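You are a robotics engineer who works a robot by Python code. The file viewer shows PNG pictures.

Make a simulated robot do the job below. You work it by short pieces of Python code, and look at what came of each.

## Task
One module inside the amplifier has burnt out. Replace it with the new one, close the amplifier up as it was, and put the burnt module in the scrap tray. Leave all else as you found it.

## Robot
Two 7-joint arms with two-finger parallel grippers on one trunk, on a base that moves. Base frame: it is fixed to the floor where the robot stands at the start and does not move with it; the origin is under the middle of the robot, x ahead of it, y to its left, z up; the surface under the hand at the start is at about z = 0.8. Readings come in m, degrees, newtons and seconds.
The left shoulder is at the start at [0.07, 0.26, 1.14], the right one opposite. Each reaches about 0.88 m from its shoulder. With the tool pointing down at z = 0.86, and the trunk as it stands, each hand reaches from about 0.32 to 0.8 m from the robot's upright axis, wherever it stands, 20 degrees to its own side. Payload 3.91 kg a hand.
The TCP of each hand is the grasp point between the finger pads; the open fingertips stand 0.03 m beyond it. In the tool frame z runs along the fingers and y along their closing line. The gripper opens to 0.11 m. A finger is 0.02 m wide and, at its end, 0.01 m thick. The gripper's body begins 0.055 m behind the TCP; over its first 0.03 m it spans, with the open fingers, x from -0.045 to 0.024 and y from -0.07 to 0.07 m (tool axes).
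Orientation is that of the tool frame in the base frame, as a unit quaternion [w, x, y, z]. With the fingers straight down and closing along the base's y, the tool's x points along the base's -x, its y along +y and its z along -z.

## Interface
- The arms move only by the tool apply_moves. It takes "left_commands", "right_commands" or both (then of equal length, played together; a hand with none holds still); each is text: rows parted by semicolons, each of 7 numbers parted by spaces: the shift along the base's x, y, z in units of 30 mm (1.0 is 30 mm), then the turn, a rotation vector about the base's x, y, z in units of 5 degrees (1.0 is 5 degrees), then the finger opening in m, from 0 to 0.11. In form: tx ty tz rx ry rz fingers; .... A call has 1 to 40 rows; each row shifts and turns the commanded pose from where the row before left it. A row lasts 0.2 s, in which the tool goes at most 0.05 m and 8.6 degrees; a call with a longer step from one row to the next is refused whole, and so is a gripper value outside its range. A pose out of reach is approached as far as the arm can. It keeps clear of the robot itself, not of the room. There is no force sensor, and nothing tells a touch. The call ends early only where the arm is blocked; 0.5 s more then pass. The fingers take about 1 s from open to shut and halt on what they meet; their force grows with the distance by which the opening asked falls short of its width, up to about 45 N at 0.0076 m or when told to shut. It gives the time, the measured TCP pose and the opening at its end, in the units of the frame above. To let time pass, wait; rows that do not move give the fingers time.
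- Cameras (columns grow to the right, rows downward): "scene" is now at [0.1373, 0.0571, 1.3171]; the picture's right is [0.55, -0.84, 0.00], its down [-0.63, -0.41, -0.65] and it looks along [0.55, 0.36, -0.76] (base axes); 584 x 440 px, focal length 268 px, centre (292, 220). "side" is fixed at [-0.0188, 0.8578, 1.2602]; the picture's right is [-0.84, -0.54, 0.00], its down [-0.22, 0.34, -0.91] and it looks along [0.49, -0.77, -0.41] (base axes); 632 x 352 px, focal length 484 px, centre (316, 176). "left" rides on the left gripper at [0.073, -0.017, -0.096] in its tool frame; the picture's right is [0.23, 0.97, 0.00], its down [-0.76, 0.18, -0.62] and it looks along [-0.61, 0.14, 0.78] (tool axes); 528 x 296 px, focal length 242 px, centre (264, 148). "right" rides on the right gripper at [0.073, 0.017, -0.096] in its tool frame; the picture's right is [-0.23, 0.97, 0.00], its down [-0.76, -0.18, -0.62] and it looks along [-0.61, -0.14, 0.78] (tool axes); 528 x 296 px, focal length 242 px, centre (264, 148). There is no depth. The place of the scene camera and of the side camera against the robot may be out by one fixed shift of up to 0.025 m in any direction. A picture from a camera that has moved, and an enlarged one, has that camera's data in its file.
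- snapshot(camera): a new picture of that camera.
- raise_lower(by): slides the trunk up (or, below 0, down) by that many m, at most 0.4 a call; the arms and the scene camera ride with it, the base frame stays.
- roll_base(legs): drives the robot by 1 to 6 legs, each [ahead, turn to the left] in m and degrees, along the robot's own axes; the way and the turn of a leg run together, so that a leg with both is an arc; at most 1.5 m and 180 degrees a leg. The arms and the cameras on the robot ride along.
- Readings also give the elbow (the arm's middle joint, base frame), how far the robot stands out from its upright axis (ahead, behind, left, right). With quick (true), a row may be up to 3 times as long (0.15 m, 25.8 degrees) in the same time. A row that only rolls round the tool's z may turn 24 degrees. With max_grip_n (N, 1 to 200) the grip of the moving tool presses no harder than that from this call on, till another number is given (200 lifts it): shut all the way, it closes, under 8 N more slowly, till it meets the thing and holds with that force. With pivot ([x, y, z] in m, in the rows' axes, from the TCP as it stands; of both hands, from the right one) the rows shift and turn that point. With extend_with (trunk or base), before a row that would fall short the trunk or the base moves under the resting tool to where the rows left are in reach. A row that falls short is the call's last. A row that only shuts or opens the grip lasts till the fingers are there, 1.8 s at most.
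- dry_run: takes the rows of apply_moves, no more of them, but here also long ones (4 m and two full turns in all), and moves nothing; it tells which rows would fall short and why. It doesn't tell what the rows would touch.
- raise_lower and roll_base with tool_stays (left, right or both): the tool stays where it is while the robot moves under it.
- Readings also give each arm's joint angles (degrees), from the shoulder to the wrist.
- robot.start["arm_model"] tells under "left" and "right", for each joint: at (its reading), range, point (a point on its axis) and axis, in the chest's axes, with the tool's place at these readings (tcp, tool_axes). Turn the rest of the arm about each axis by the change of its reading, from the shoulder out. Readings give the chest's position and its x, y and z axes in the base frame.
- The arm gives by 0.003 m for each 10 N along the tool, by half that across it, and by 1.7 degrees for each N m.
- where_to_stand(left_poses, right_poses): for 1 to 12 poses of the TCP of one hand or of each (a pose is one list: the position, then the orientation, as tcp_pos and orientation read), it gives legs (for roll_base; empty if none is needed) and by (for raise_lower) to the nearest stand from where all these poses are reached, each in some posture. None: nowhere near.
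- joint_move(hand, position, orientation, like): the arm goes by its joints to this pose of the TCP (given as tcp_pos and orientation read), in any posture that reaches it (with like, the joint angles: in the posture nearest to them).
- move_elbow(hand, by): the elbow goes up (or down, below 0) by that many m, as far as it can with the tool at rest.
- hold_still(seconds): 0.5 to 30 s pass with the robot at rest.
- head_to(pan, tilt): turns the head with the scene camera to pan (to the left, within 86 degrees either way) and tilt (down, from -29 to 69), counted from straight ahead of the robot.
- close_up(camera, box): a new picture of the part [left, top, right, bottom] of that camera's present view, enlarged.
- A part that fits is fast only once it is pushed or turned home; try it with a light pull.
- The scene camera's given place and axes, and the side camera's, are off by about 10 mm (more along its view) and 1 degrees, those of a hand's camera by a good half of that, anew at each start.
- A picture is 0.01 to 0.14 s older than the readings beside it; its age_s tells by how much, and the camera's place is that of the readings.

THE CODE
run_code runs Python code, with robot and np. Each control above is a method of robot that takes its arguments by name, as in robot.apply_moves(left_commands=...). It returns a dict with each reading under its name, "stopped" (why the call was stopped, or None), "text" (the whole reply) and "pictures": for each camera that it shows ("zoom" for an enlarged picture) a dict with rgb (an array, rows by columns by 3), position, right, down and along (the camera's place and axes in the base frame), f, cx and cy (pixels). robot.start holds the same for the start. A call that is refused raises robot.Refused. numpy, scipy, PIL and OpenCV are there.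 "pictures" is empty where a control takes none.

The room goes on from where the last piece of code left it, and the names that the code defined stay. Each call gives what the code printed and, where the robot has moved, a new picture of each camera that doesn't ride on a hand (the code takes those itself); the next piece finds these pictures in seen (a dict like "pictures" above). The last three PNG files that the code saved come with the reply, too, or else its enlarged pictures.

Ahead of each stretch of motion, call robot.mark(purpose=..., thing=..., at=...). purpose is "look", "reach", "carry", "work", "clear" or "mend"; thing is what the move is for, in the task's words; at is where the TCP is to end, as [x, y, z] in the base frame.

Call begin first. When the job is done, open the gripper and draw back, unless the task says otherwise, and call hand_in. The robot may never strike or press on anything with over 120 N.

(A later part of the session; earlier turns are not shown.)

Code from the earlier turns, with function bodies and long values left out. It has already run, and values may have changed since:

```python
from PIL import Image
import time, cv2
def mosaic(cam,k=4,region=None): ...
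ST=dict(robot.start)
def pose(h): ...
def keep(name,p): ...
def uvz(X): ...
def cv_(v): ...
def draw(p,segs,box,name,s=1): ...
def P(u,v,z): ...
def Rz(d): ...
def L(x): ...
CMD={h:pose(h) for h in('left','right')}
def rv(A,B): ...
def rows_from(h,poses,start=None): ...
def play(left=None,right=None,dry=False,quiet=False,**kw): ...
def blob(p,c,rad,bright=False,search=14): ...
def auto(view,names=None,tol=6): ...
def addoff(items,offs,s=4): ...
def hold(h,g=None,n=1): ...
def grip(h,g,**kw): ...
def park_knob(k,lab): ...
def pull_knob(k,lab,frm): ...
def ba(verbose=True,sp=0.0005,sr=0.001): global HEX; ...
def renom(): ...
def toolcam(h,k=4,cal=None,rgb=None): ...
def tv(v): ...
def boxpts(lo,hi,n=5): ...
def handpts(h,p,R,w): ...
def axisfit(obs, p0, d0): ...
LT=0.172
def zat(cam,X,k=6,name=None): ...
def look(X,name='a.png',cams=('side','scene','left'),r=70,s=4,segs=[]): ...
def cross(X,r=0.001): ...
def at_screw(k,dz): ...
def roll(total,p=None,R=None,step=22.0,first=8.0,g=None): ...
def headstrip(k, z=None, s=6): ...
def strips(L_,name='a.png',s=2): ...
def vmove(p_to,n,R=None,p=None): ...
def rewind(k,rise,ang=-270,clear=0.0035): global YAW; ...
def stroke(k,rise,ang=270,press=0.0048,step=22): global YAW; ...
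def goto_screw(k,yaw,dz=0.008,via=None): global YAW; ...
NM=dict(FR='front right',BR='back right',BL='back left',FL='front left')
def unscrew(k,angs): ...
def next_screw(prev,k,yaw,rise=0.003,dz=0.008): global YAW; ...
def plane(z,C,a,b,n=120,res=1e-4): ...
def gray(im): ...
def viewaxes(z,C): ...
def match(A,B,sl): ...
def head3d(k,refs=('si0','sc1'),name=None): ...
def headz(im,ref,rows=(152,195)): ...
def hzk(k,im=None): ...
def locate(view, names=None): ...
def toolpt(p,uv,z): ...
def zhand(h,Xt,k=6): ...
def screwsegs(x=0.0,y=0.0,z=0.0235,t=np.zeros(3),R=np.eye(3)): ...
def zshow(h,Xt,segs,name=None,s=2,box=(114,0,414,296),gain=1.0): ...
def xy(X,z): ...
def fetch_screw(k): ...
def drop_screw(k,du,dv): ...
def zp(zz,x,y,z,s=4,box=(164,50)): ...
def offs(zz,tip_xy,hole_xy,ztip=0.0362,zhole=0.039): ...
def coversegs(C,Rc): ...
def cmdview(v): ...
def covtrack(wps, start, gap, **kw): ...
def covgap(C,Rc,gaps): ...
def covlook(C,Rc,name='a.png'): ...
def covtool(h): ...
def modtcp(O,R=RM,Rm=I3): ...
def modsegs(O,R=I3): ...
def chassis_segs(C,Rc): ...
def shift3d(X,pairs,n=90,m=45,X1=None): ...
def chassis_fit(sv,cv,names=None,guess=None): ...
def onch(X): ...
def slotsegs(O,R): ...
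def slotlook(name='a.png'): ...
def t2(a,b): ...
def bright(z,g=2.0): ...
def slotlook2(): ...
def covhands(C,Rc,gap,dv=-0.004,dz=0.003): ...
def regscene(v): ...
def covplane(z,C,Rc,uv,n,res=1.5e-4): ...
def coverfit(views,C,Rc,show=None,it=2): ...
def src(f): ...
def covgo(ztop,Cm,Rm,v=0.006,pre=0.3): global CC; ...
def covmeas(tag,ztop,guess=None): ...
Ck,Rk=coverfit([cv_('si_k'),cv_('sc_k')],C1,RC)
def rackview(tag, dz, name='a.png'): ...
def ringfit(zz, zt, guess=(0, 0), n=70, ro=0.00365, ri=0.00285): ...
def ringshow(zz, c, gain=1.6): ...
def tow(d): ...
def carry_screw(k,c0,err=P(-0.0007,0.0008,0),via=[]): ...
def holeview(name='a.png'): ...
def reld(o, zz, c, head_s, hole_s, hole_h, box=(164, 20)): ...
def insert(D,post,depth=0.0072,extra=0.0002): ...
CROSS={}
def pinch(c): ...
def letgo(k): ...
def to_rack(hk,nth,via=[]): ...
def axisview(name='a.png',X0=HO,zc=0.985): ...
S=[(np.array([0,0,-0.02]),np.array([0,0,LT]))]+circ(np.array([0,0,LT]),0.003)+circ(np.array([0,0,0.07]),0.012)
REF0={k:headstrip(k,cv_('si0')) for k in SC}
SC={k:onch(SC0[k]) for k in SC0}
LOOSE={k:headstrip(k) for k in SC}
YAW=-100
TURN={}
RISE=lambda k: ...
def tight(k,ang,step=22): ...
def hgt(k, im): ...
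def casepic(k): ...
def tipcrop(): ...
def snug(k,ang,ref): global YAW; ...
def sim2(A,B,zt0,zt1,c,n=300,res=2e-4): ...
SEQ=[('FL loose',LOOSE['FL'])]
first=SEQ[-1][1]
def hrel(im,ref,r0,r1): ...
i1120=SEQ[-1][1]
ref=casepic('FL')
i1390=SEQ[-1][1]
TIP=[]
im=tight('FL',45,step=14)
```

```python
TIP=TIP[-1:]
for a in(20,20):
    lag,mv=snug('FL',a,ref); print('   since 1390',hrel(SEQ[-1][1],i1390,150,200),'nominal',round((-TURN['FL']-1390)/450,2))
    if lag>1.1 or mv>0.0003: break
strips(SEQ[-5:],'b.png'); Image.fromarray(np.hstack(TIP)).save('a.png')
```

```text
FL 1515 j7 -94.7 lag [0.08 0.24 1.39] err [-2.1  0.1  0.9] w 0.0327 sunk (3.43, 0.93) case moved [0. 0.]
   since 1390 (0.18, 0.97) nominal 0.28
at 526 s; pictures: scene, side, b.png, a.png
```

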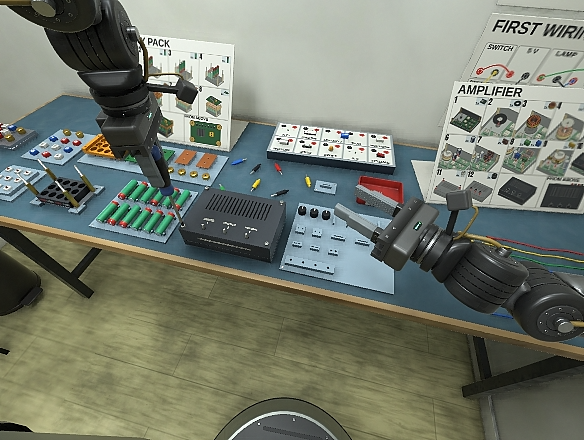

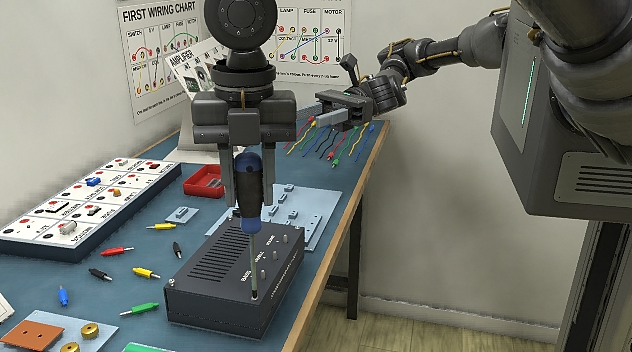

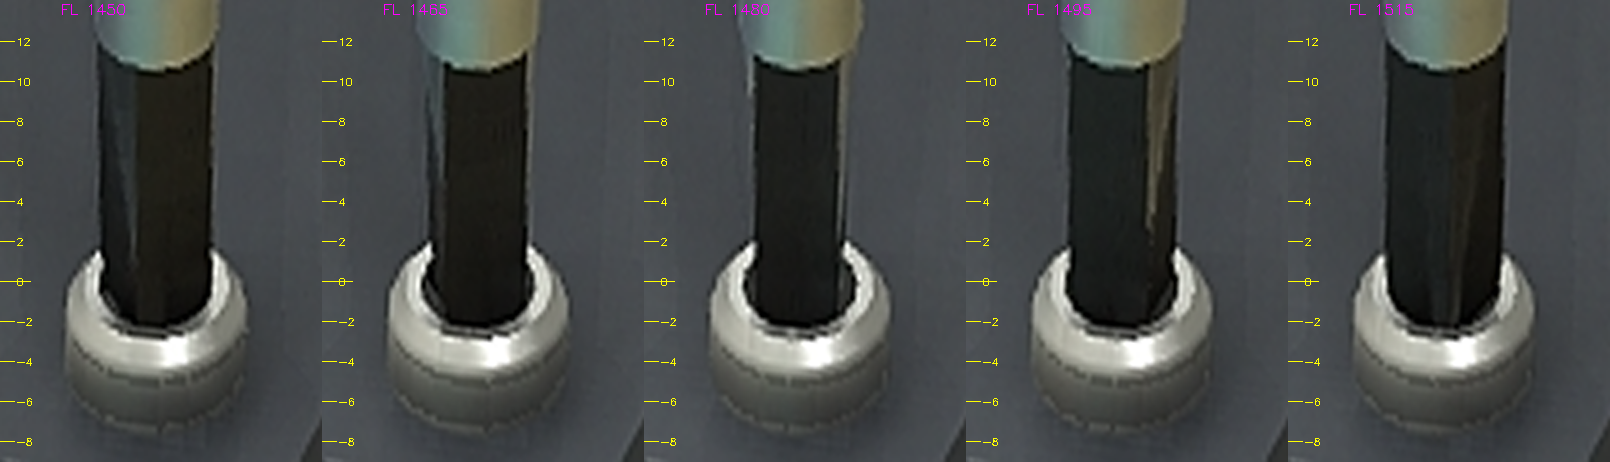

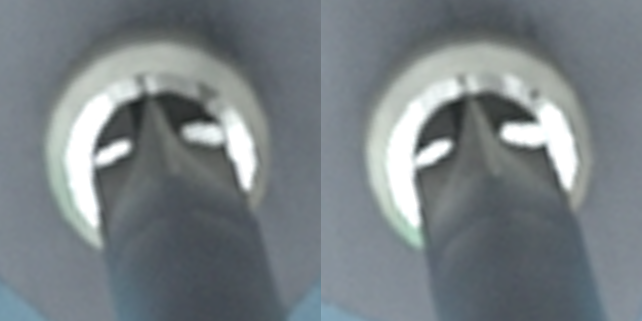

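```python
def leave(prev,k,yaw):
    robot.mark(purpose='carry',thing='screwdriver to the %s cover screw'%NM[k],at=L(at_screw(k,0.0072)))
    play(left=vmove(at_screw(prev,0.008),3))
    zz=zhand('left',np.array([0,0,LT+0.007])); c,_=ringfit(zz,LT+0.007); i1=ringshow(zz,c,1.0); im=headstrip(prev); print('unloaded',hgt(prev,im))
    Image.fromarray(np.hstack([i1,cv2.resize(im,(280,401)),cv2.resize(REF0[prev],(280,401))])).save('c.png')
    a,b=at_screw(prev,0.013),at_screw(k,0.013); d=(b-a)/np.linalg.norm(b-a)
    goto_screw(k,yaw,dz=0.0072,via=[a+0.01*d,b-0.01*d])
    return look(SC[k]+[0,0,0.005],'a.png',segs=cross(SC[k]+[0,0,0.0072],0.0008))
print('driver at',(YAW-17.4)%90)
o=leave('FL','BL',17.4+CROSS['BL'])
```

```text
driver at 18.99999999999997
left 3 rows; uvz [-0.3411  0.4582  1.0425] err mm [-1.8  3.4 -6.8] deg [ 0.41 -0.08  0.73] w 0.0327 q [136.3, 37.3, -128.0, 113.0, -69.6, 29.5, -95.7] t 526.8
unloaded (4.13, 0.8)
left 15 rows; uvz [-0.3409  0.5767  1.0448] err mm [-1.6  0.2 -3.7] deg [-0.23  0.01  0.4 ] w 0.0327 q [124.6, 23.9, -127.3, 77.3, -76.3, 35.2, 145.1] t 530.4
at 530 s; pictures: scene, side, c.png, a.png
```

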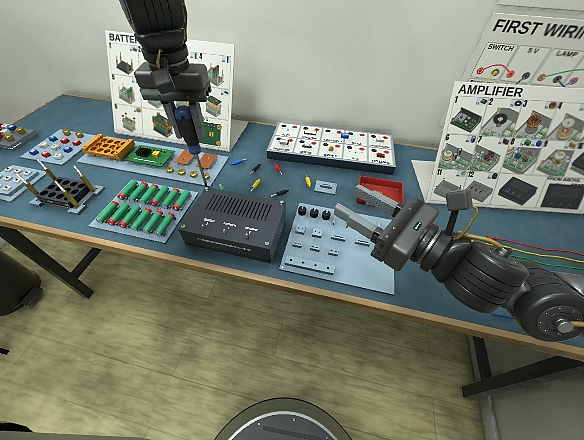

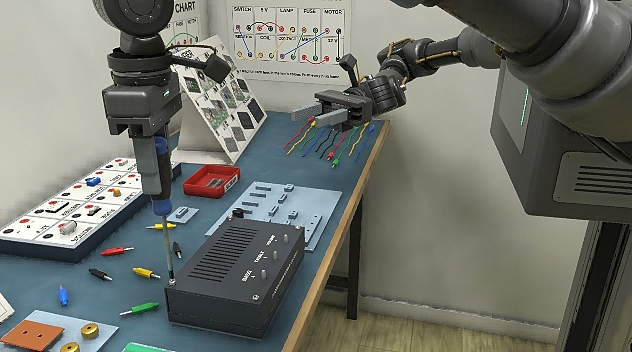

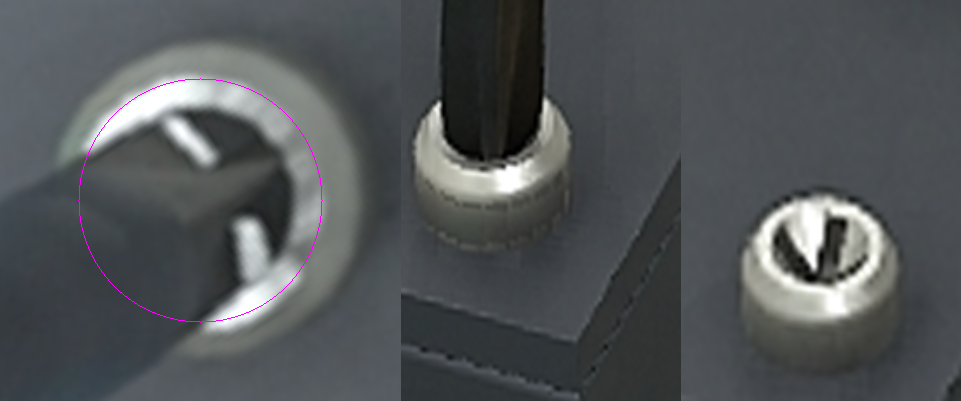

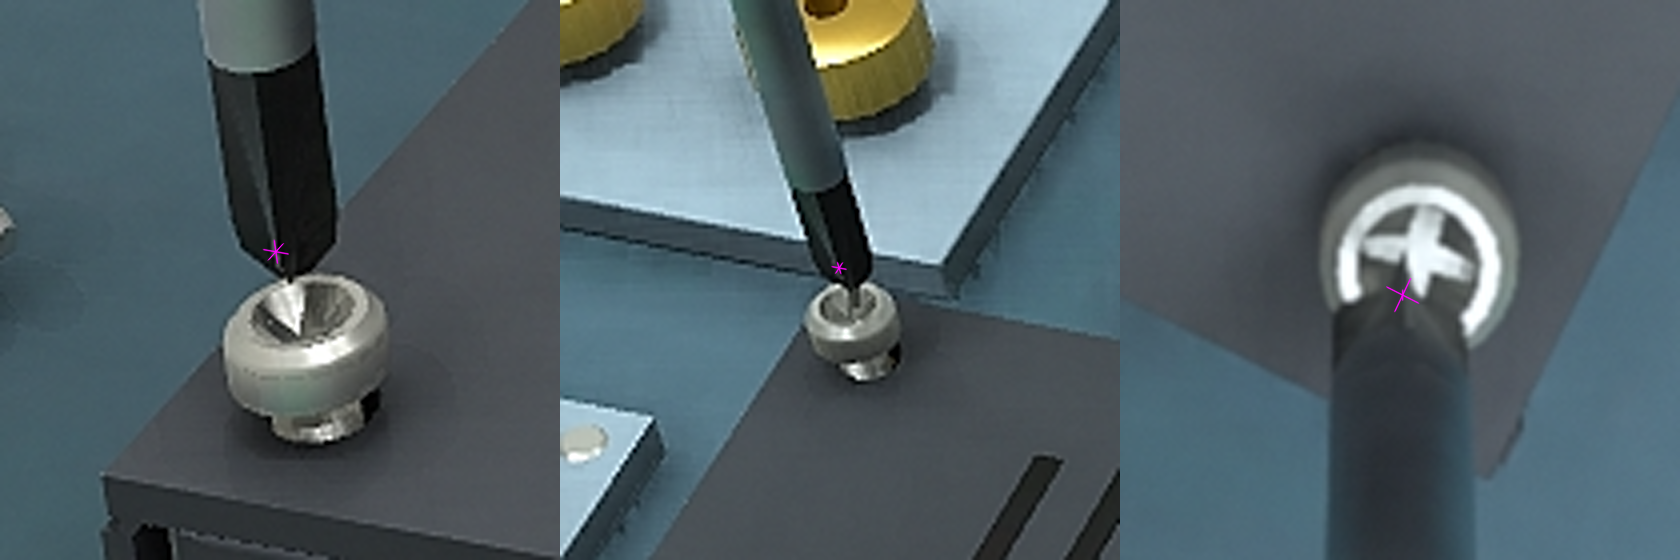

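```python
keep('si_m',mosaic('side',6,(158,175,340,352))); keep('sc_m',mosaic('scene',6,(170,160,365,290))); regscene('sc_m')
Cm,Rm=coverfit([cv_('si_m'),cv_('sc_m')],Ck,Rk); print('moved mm',np.round(uvz(Cm-Ck)*1000,2),'yaw',np.degrees(rv(Rk,Rm)))
SCn={k:Cm+Rm@Rk.T@(SC[k]-Ck) for k in SC}; print({k:np.round(uvz(SCn[k]-SC[k])*1000,2) for k in SC})
SCprev=dict(SC); SC.update({k:xy(SCn[k],SC[k][2]) for k in SC})
now={k:headstrip(k) for k in SC}
strips([(k+' orig',REF0[k]) for k in SC]+[('',REF0['FR']*0)]+[(k+' now',now[k]) for k in SC],'b.png')
keep('L_u',mosaic('left',4))
i1=draw(tv('L_u'),S,(700,0,1500,900),None,1); i2=draw(tv('L_i'),S,(700,0,1500,900),None,1); Image.fromarray(np.hstack([i1,i2])).save('c.png')
covlook(Cm,Rm)
print(ST['chest position'],ST['trunk travel left (down, up)'] if 'trunk travel left (down, up)' in ST else '')
```

```text
sc_m median shift [0.158  0.0922] 12 of 12
patches [9, 9] rms 0.07 mm C [-0.2438  0.5149  0.8648] rot uvz deg [-0.0082 -0.0017 -0.0408]
moved mm [ 0.55 -0.9  -0.  ] yaw [ 0.0172 -0.0382  0.2099]
{'FR': array([ 0.77, -0.55, -0.05]), 'BR': array([ 0.32, -0.55,  0.03]), 'BL': array([ 0.32, -1.25,  0.05]), 'FL': array([ 0.77, -1.25, -0.04])}
[0.0008, 0.001, 1.141] [-0.65, 0.29]
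at 530 s; pictures: b.png, c.png, a.png
```

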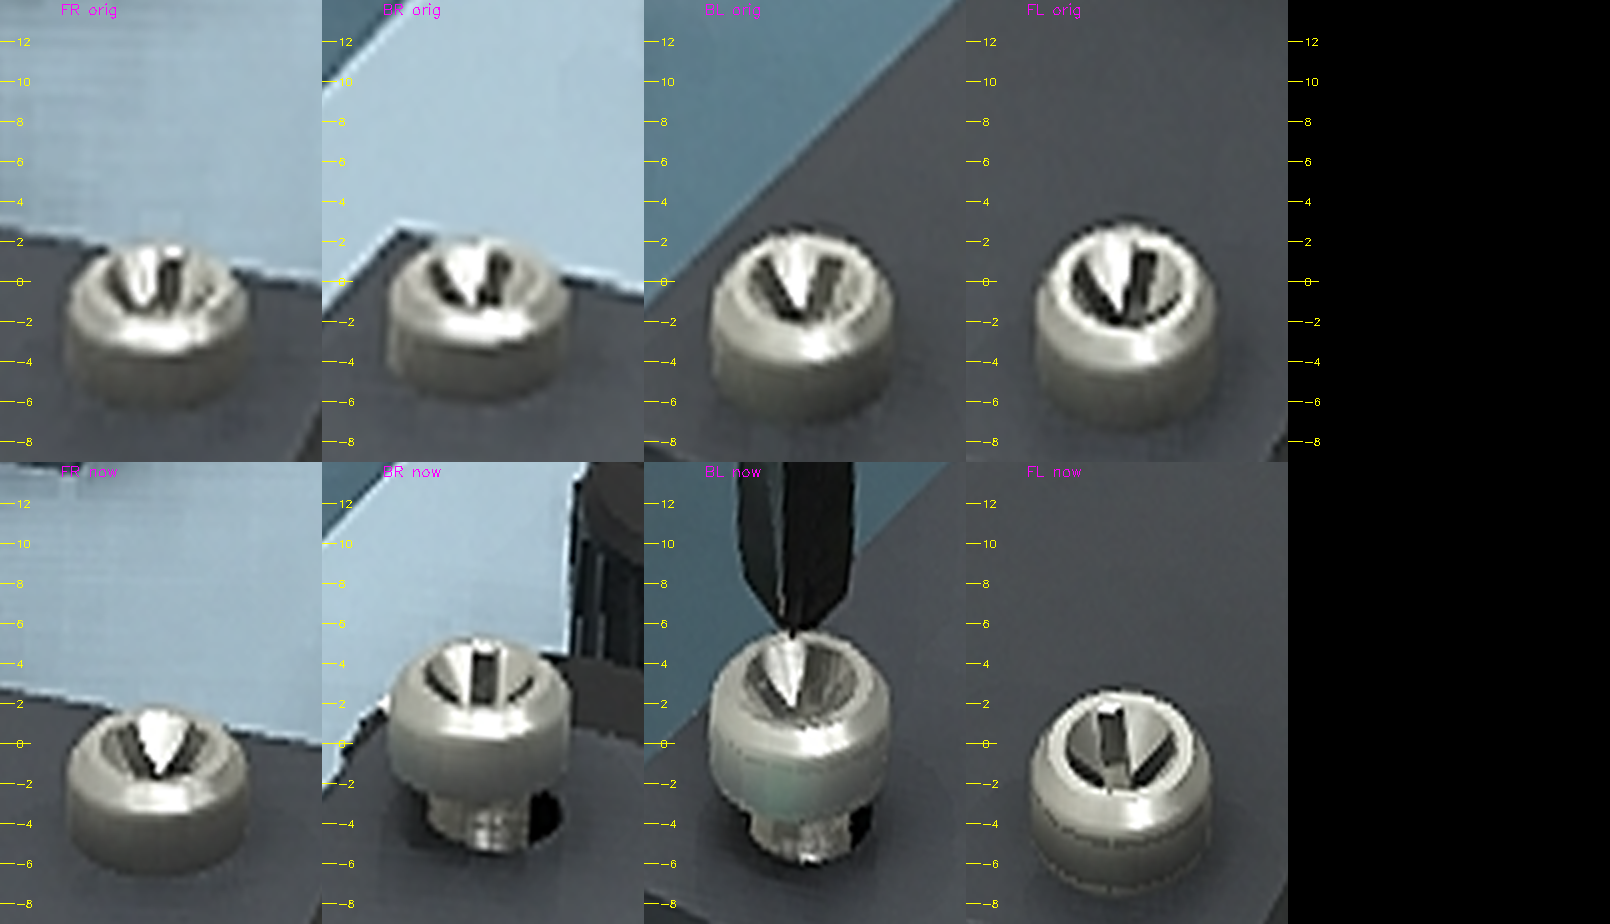

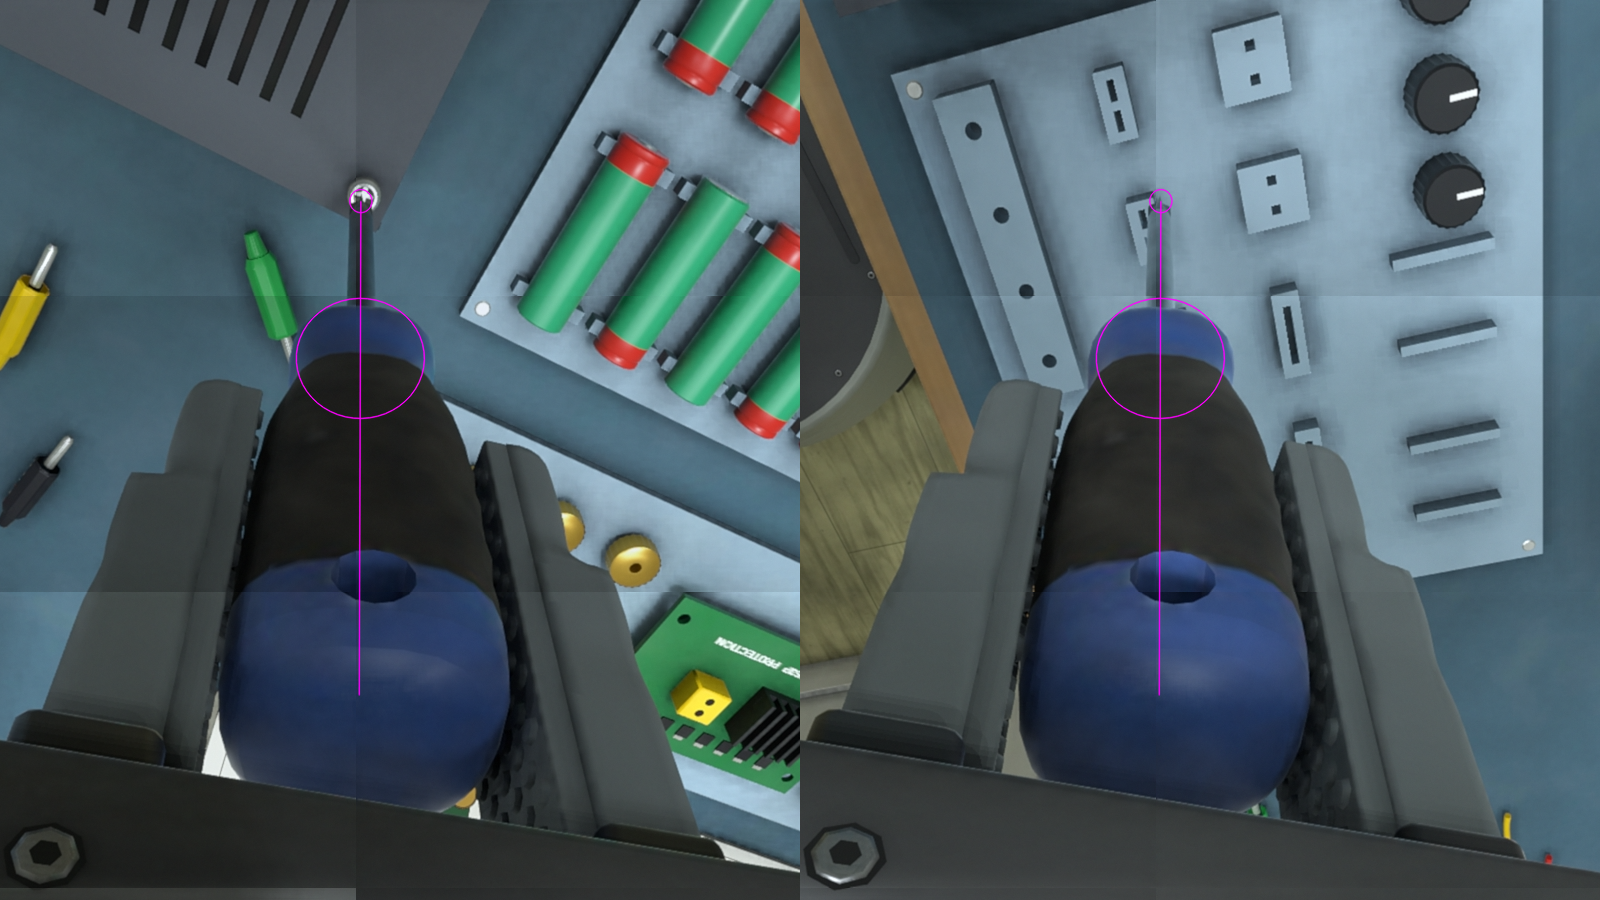

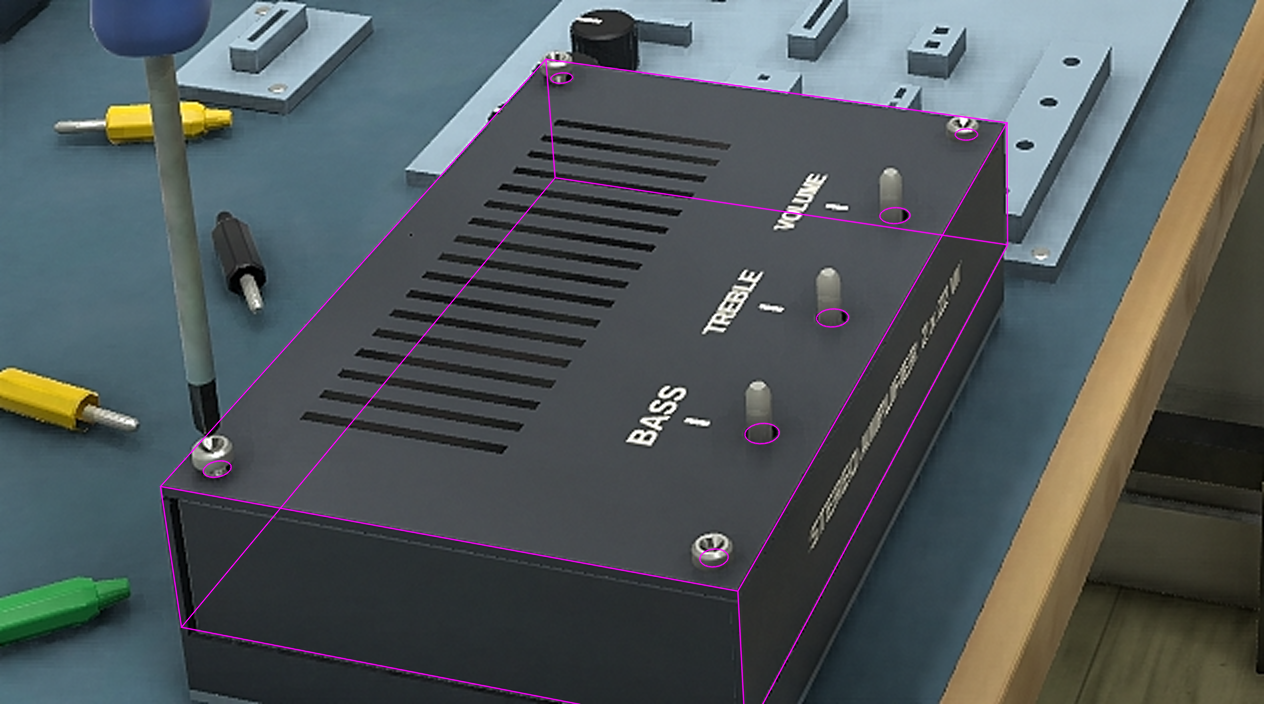

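```python
LOOSE['BL']=now['BL']; LOOSE['BR']=now['BR']
COR=P(0.0006,-0.0002,0.0019)
robot.mark(purpose='work',thing='back left cover screw',at=L(at_screw('BL',-0.004)))
play(left=vmove(at_screw('BL',0.0048),2),quiet=True)
SEQ=[('BL loose',LOOSE['BL'])]
im=tight('BL',305); first=im; print('   sunk',hgt('BL',im))
strips(SEQ,'b.png')
o=look(SC['BL']+[0,0,0.005],'a.png')
```

```text
BL turned 305 yaw -275.6 j7 -155.1 lag deg [0.22 0.35 0.25] err mm [ 0.1  0.2 -2.1] w 0.0327
   head [2.3, -0.1, 0.84] expected 2.52
   sunk (0.7, 0.99)
at 535 s; pictures: scene, side, b.png, a.png
```

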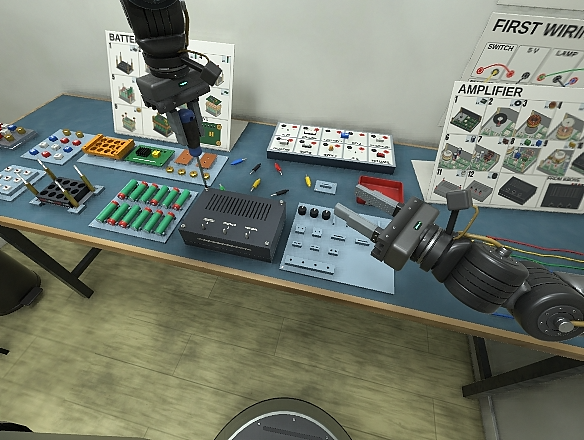

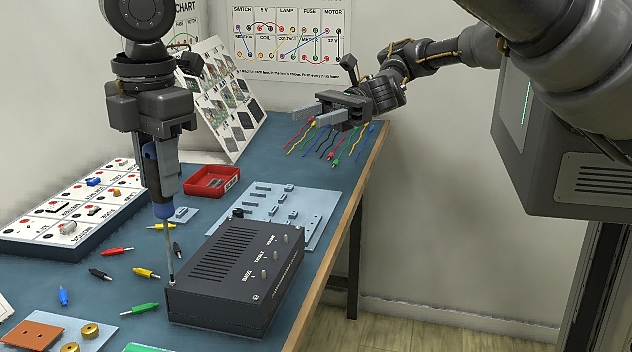

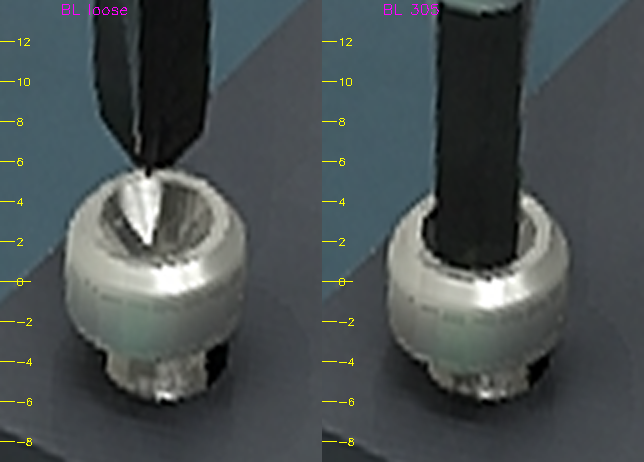

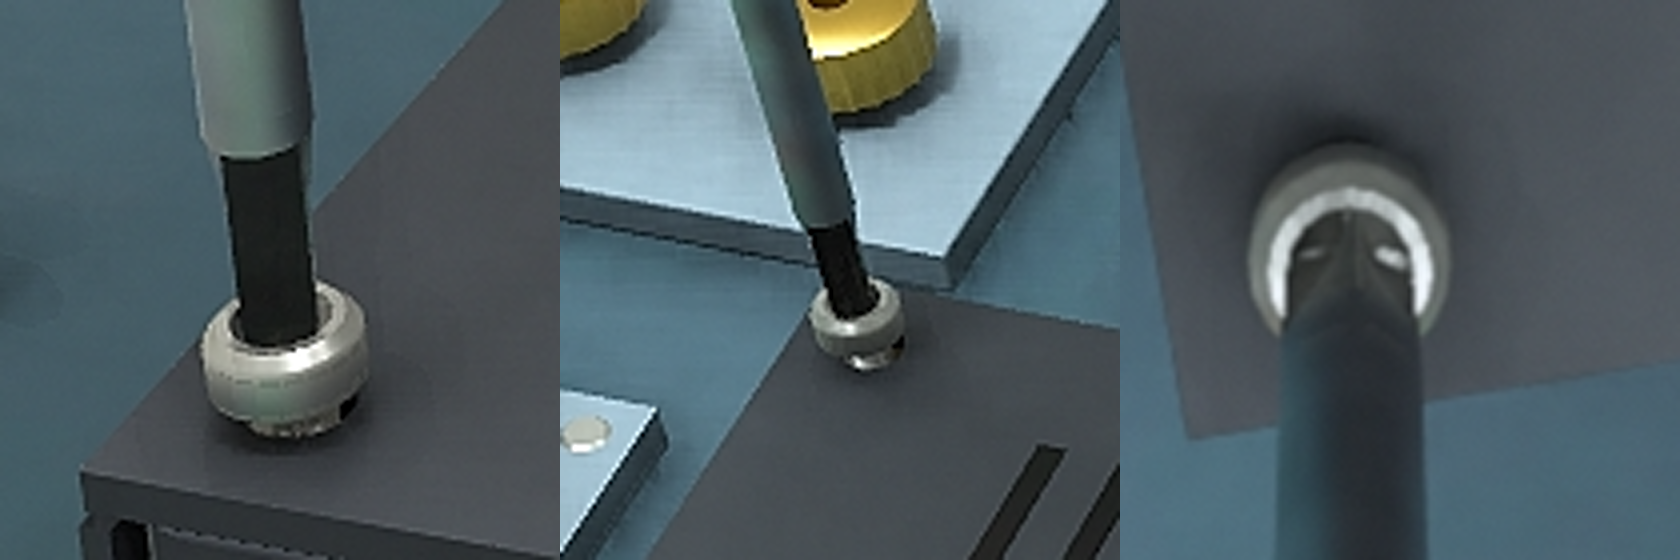

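```python
def run_down(k,n):
    for i in range(n):
        before=hgt(k,SEQ[-1][1])[0]
        assert before<2.62, before
        rewind(k,RISE(k),ang=270); im=tight(k,270); h=hgt(k,im); print('   sunk',h)
        assert h[0]-before>0.45,(h,before)
run_down('BL',4)
strips(SEQ[-5:],'b.png')
o=look(SC['BL']+[0,0,0.005],'a.png')
```

```text
BL turned 575 yaw -275.6 j7 -154.0 lag deg [0.26 0.25 0.25] err mm [-1.4 -1.1 -1.6] w 0.0327
   head [1.7, -0.1, 0.85] expected 1.92
   sunk (1.3, 0.98)
BL turned 845 yaw -275.6 j7 -154.1 lag deg [0.26 0.25 0.73] err mm [-1.3  0.4 -1.1] w 0.0327
   head [1.2, -0.1, 0.86] expected 1.32
   sunk (1.89, 0.98)
BL turned 1115 yaw -275.6 j7 -154.9 lag deg [0.16 0.2  0.66] err mm [-1.1  0.9 -1.3] w 0.0327
   head [0.6, -0.1, 0.87] expected 0.72
   sunk (2.48, 0.98)
BL turned 1385 yaw -275.6 j7 -153.6 lag deg [0.37 0.3  0.66] err mm [-1.   0.1 -0.9] w 0.0327
   head [0.0, -0.1, 0.88] expected 0.12
   sunk (3.07, 0.98)
at 565 s; pictures: scene, side, b.png, a.png
```

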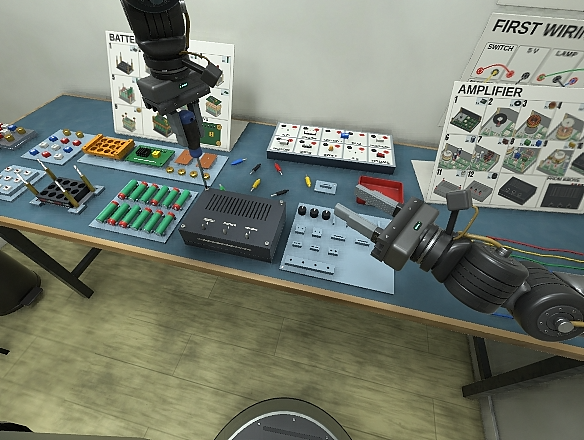

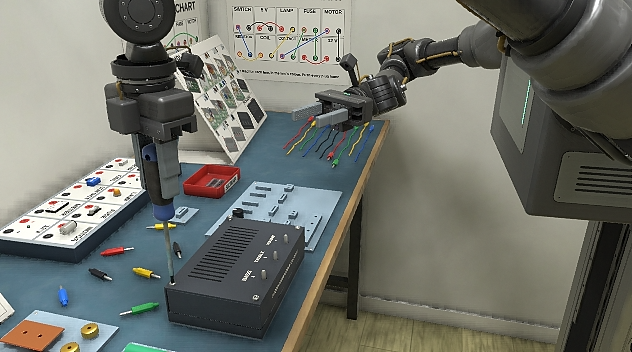

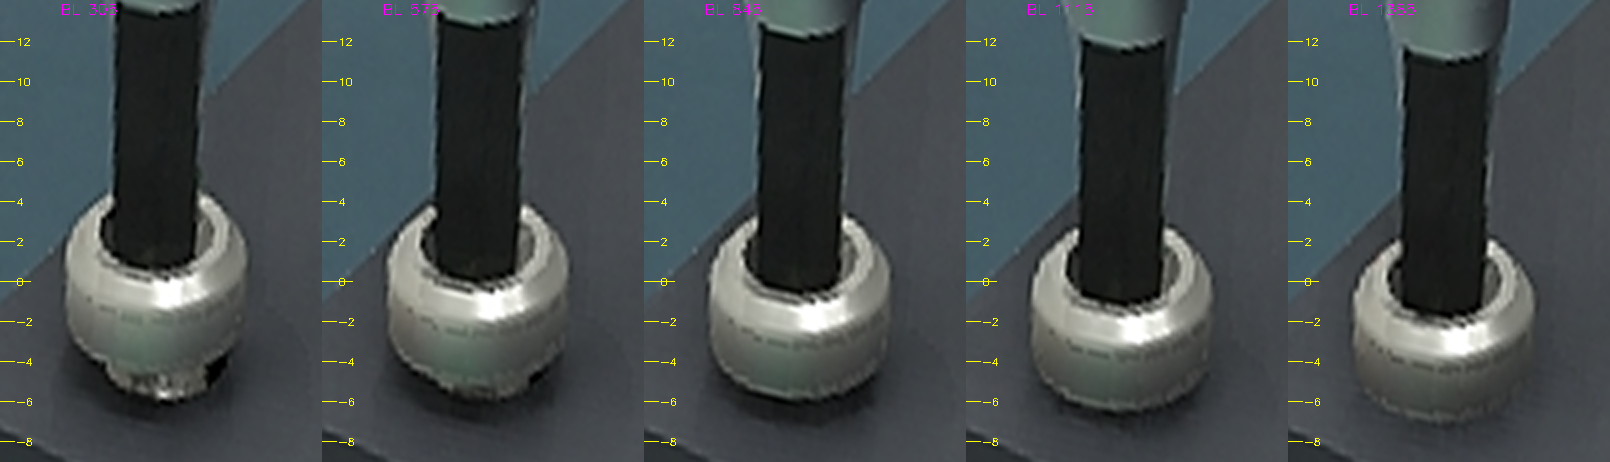

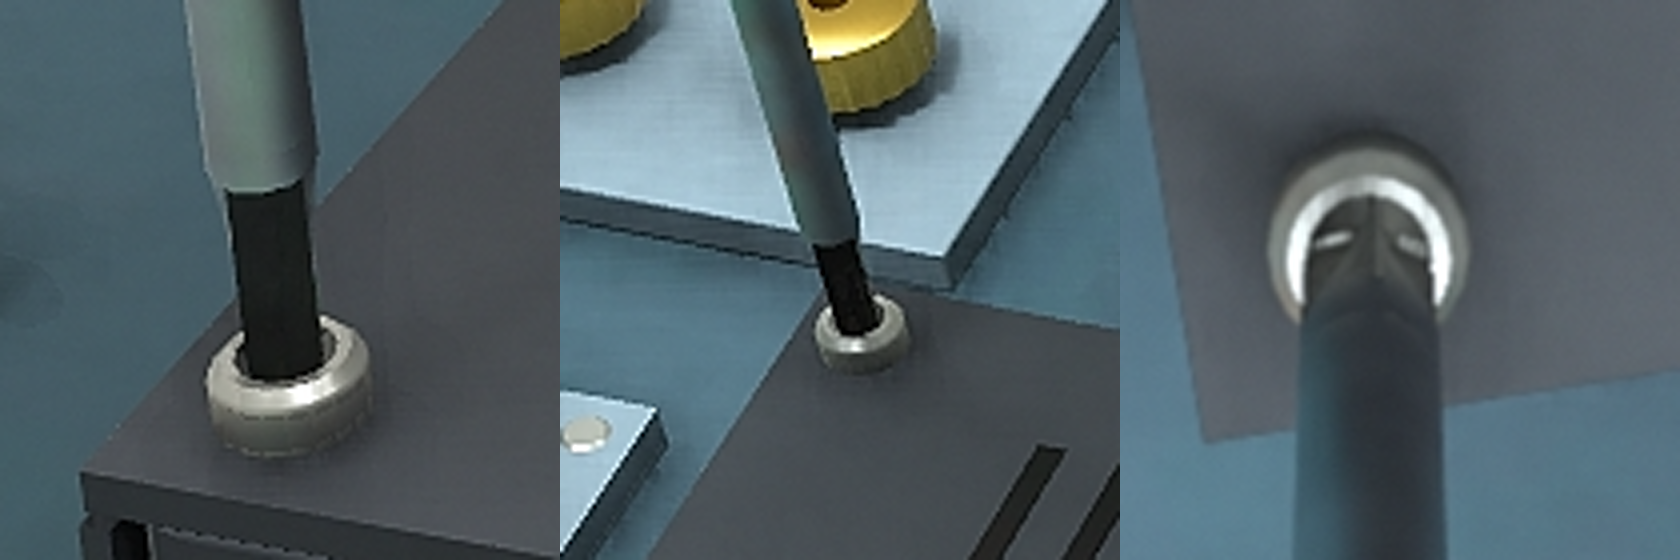

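```python
def finish(k,back,first_ang,steps):
    global TIP
    i0=SEQ[-1][1]; t0=-TURN[k]; ref=casepic(k); TIP=[]; rows=(150,200) if k[1]=='L' else (145,195)
    rewind(k,RISE(k),ang=back); im=tight(k,first_ang,step=18); lag0=np.degrees(uvz(rv(CMD['left'][1],pose('left')[1])))[2]
    print('   since',t0,hrel(im,i0,*rows),'nominal',round(first_ang/450,2))
    for a in steps:
        lag,mv=snug(k,a,ref); print('   since',t0,hrel(SEQ[-1][1],i0,*rows),'nominal',round((-TURN[k]-t0)/450,2))
        if lag>1.05 or mv>0.0003: break
    strips(SEQ[-5:],'b.png'); Image.fromarray(np.hstack(TIP)).save('a.png'); return i0,ref
i0,ref=finish('BL',180,80,(18,12))
```

```text
BL turned 1465 yaw -175.6 j7 -55.0 lag deg [-0.02  0.36  0.76] err mm [-0.4  0.8 -0.8] w 0.0326
   head [-0.2, -0.1, 0.87] expected -0.06
   since 1385 (0.17, 0.97) nominal 0.18
BL 1483 j7 -73.1 lag [-0.1   0.05  1.08] err [ 0.   0.8 -1.3] w 0.0326 sunk (3.24, 0.97) case moved [0. 0.]
   since 1385 (0.19, 0.98) nominal 0.22
at 572 s; pictures: scene, side, b.png, a.png
```

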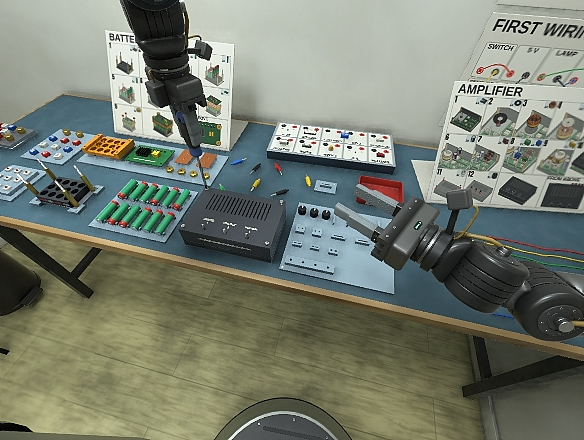

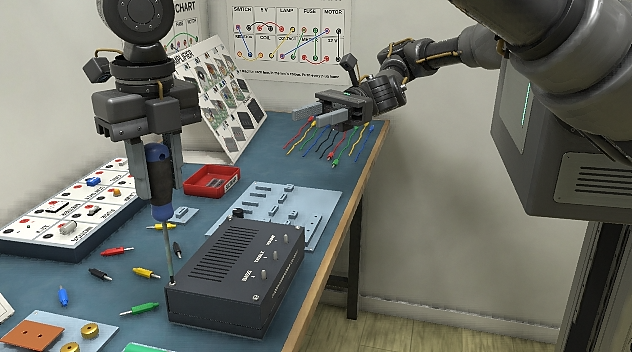

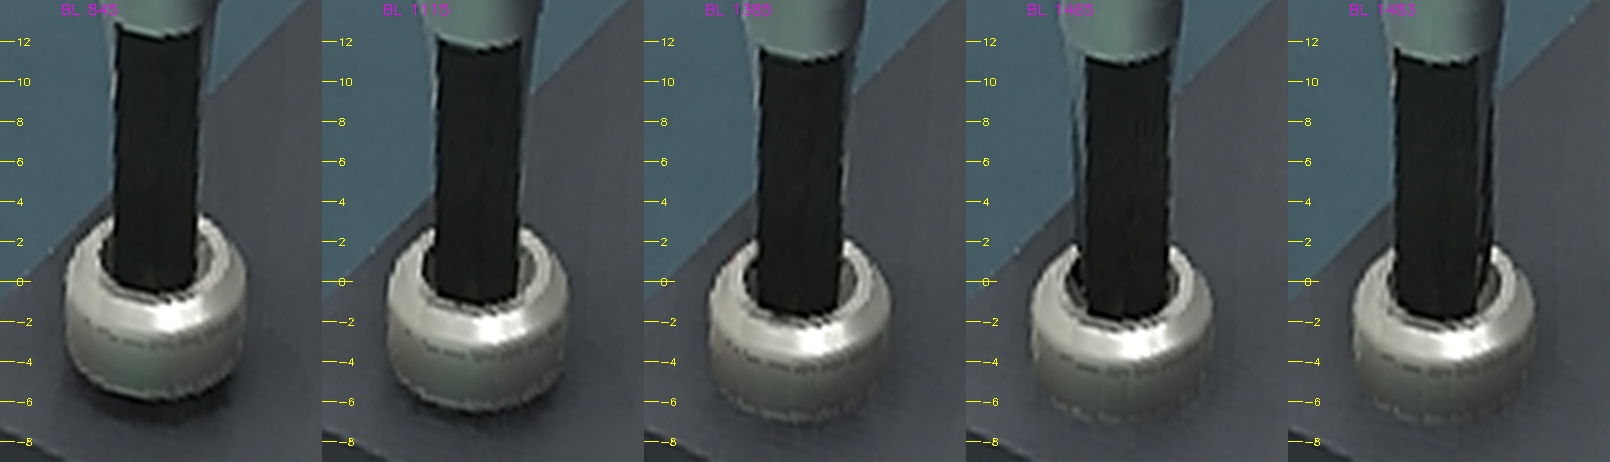

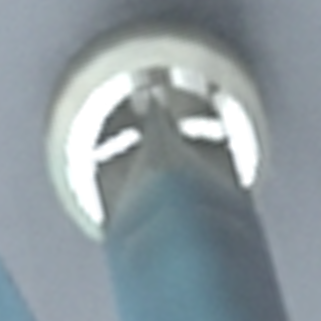

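```python
lag,mv=snug('BL',12,ref); print(hrel(SEQ[-1][1],i0,150,200),'nominal',round((-TURN['BL']-1385)/450,2))
def ease_out(k,nxt,at):
    global YAW
    robot.mark(purpose='carry',thing=nxt,at=L(at))
    p,R=CMD['left']; R2=Rz(5)@R; YAW+=5
    play(left=[(p,Rz(2.5)@R,0.0),(p,R2,0.0),(p,R2,0.0)]+vmove(at_screw(k,0.005),4,R=R2,p=p))
    im=headstrip(k); print('unloaded',hgt(k,im)); strips([SEQ[-1],(k+' free',im),('orig',REF0[k])],'b.png')
    o=look(SC[k]+[0,0,0.003],'a.png')
ease_out('BL','screwdriver to the back right cover screw',at_screw('BR',0.0072))
```

```text
BL 1495 j7 -85.0 lag [0.03 0.51 1.36] err [-0.7  0.1 -1.4] w 0.0326 sunk (3.27, 0.97) case moved [0. 0.]
(0.19, 0.98) nominal 0.24
left 7 rows; uvz [-0.3414  0.5751  1.0435] err mm [-1.7 -0.4 -4.4] deg [ 0.2  -0.11  0.45] w 0.0326 q [126.8, 23.1, -132.5, 79.4, -70.8, 37.4, -82.1] t 574.2
unloaded (3.23, 0.97)
at 574 s; pictures: scene, side, b.png, a.png
```

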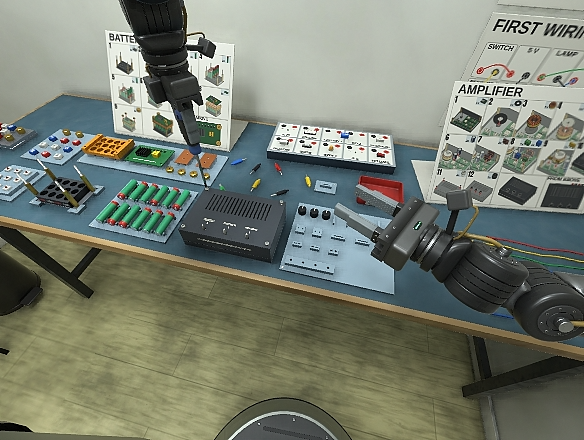

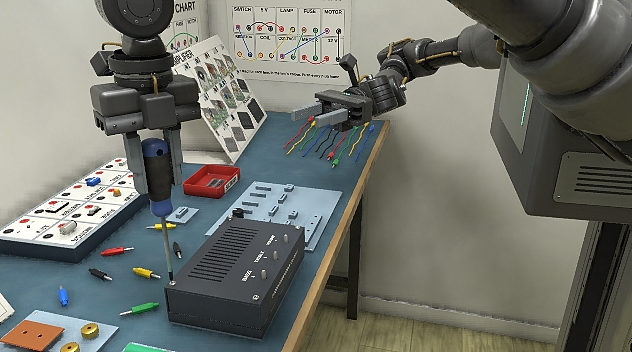

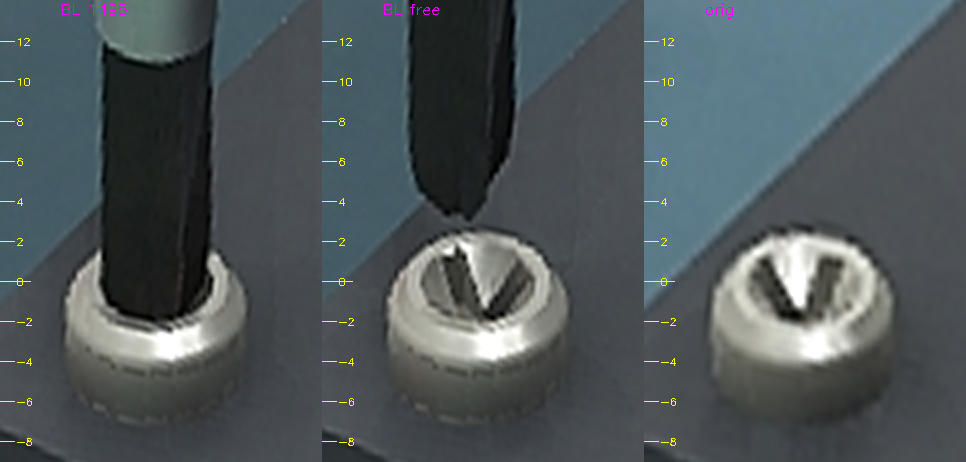

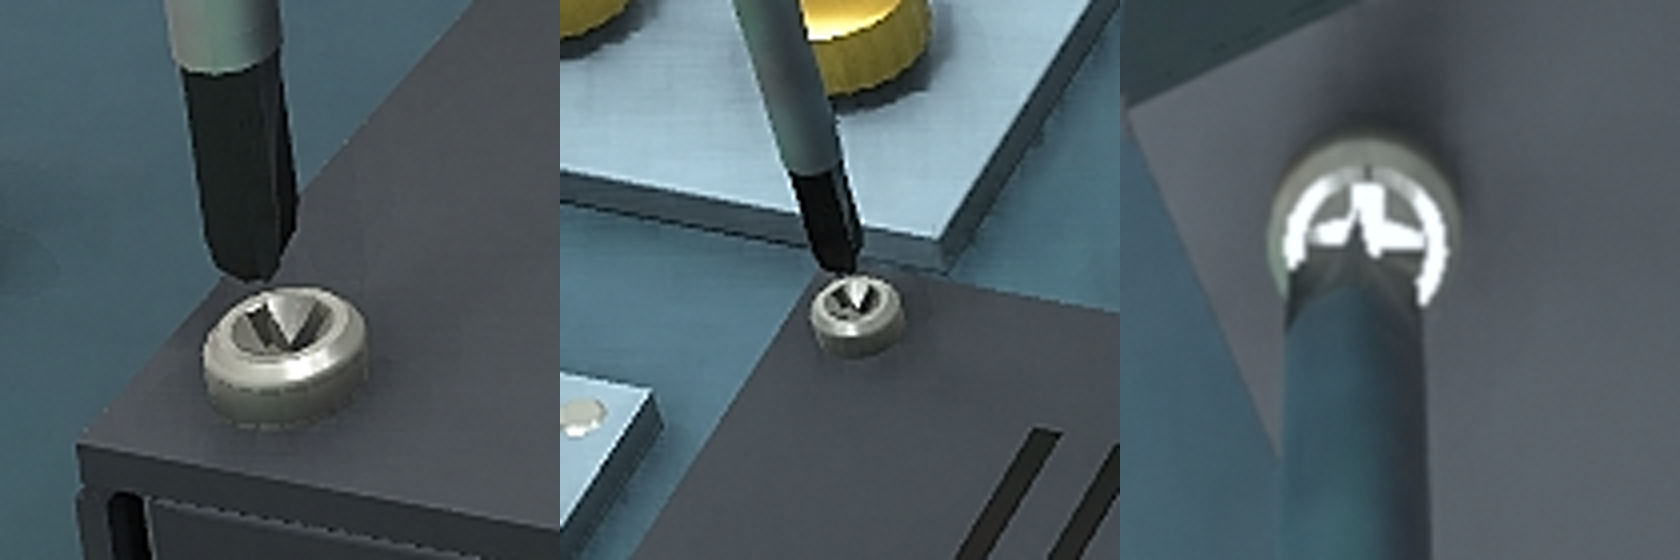

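```python
a,b=at_screw('BL',0.014),at_screw('BR',0.014); d=(b-a)/np.linalg.norm(b-a)
COR=P(0.0010,-0.0003,0.0021)
goto_screw('BR',17.4+CROSS['BR']-90,dz=0.0072,via=[a+0.006*d,b-0.01*d])
o=look(SC['BR']+[0,0,0.005],'a.png',segs=cross(SC['BR']+[0,0,0.0072],0.0008))
```

```text
left 10 rows; uvz [-0.1488  0.5755  1.0465] err mm [-1.2 -0.7 -3.3] deg [-0.16  0.    0.42] w 0.0326 q [123.1, 5.0, -120.0, 76.1, -72.5, 38.3, 81.3] t 576.7
at 577 s; pictures: scene, side, a.png
```

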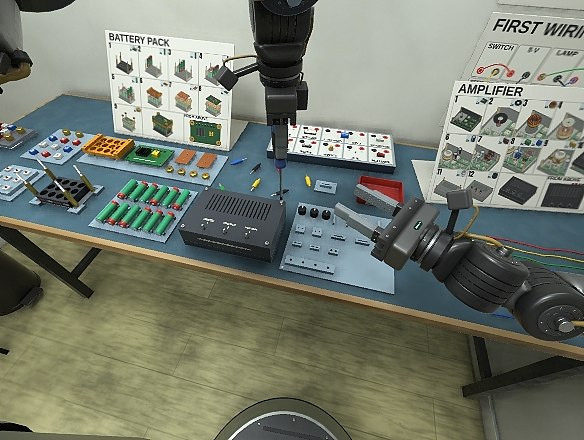

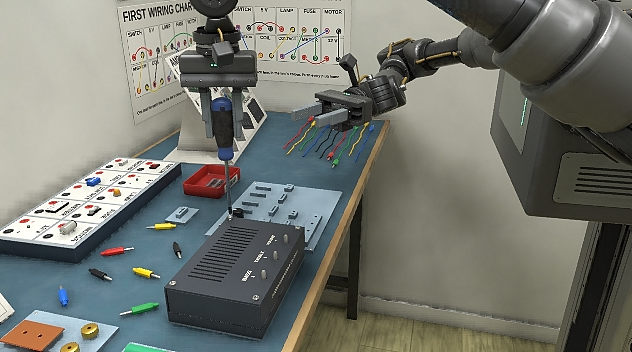

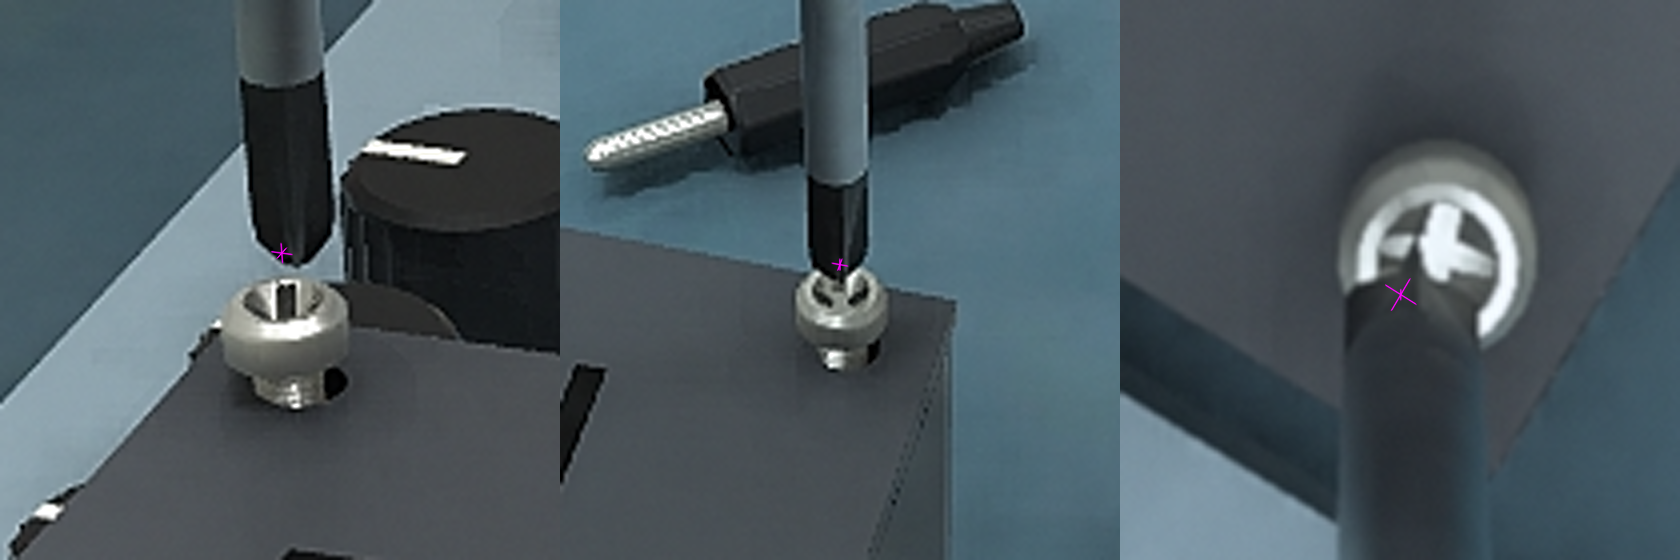

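```python
COR=P(0.0011,0.0006,0.0021)
robot.mark(purpose='work',thing='back right cover screw',at=L(at_screw('BR',-0.004)))
play(left=vmove(at_screw('BR',0.0052),2),quiet=True)
SEQ=[('BR loose',LOOSE['BR'])]
im=tight('BR',234); print('   sunk',hgt('BR',im))
strips(SEQ,'b.png')
o=look(SC['BR']+[0,0,0.005],'a.png')
```

```text
BR turned 234 yaw -289.6 j7 -144.3 lag deg [0.18 0.18 0.48] err mm [-0.6 -0.1 -1.5] w 0.0326
   head [2.5, 0.1, 0.92] expected 2.68
   sunk (0.58, 0.99)
at 581 s; pictures: scene, side, b.png, a.png
```

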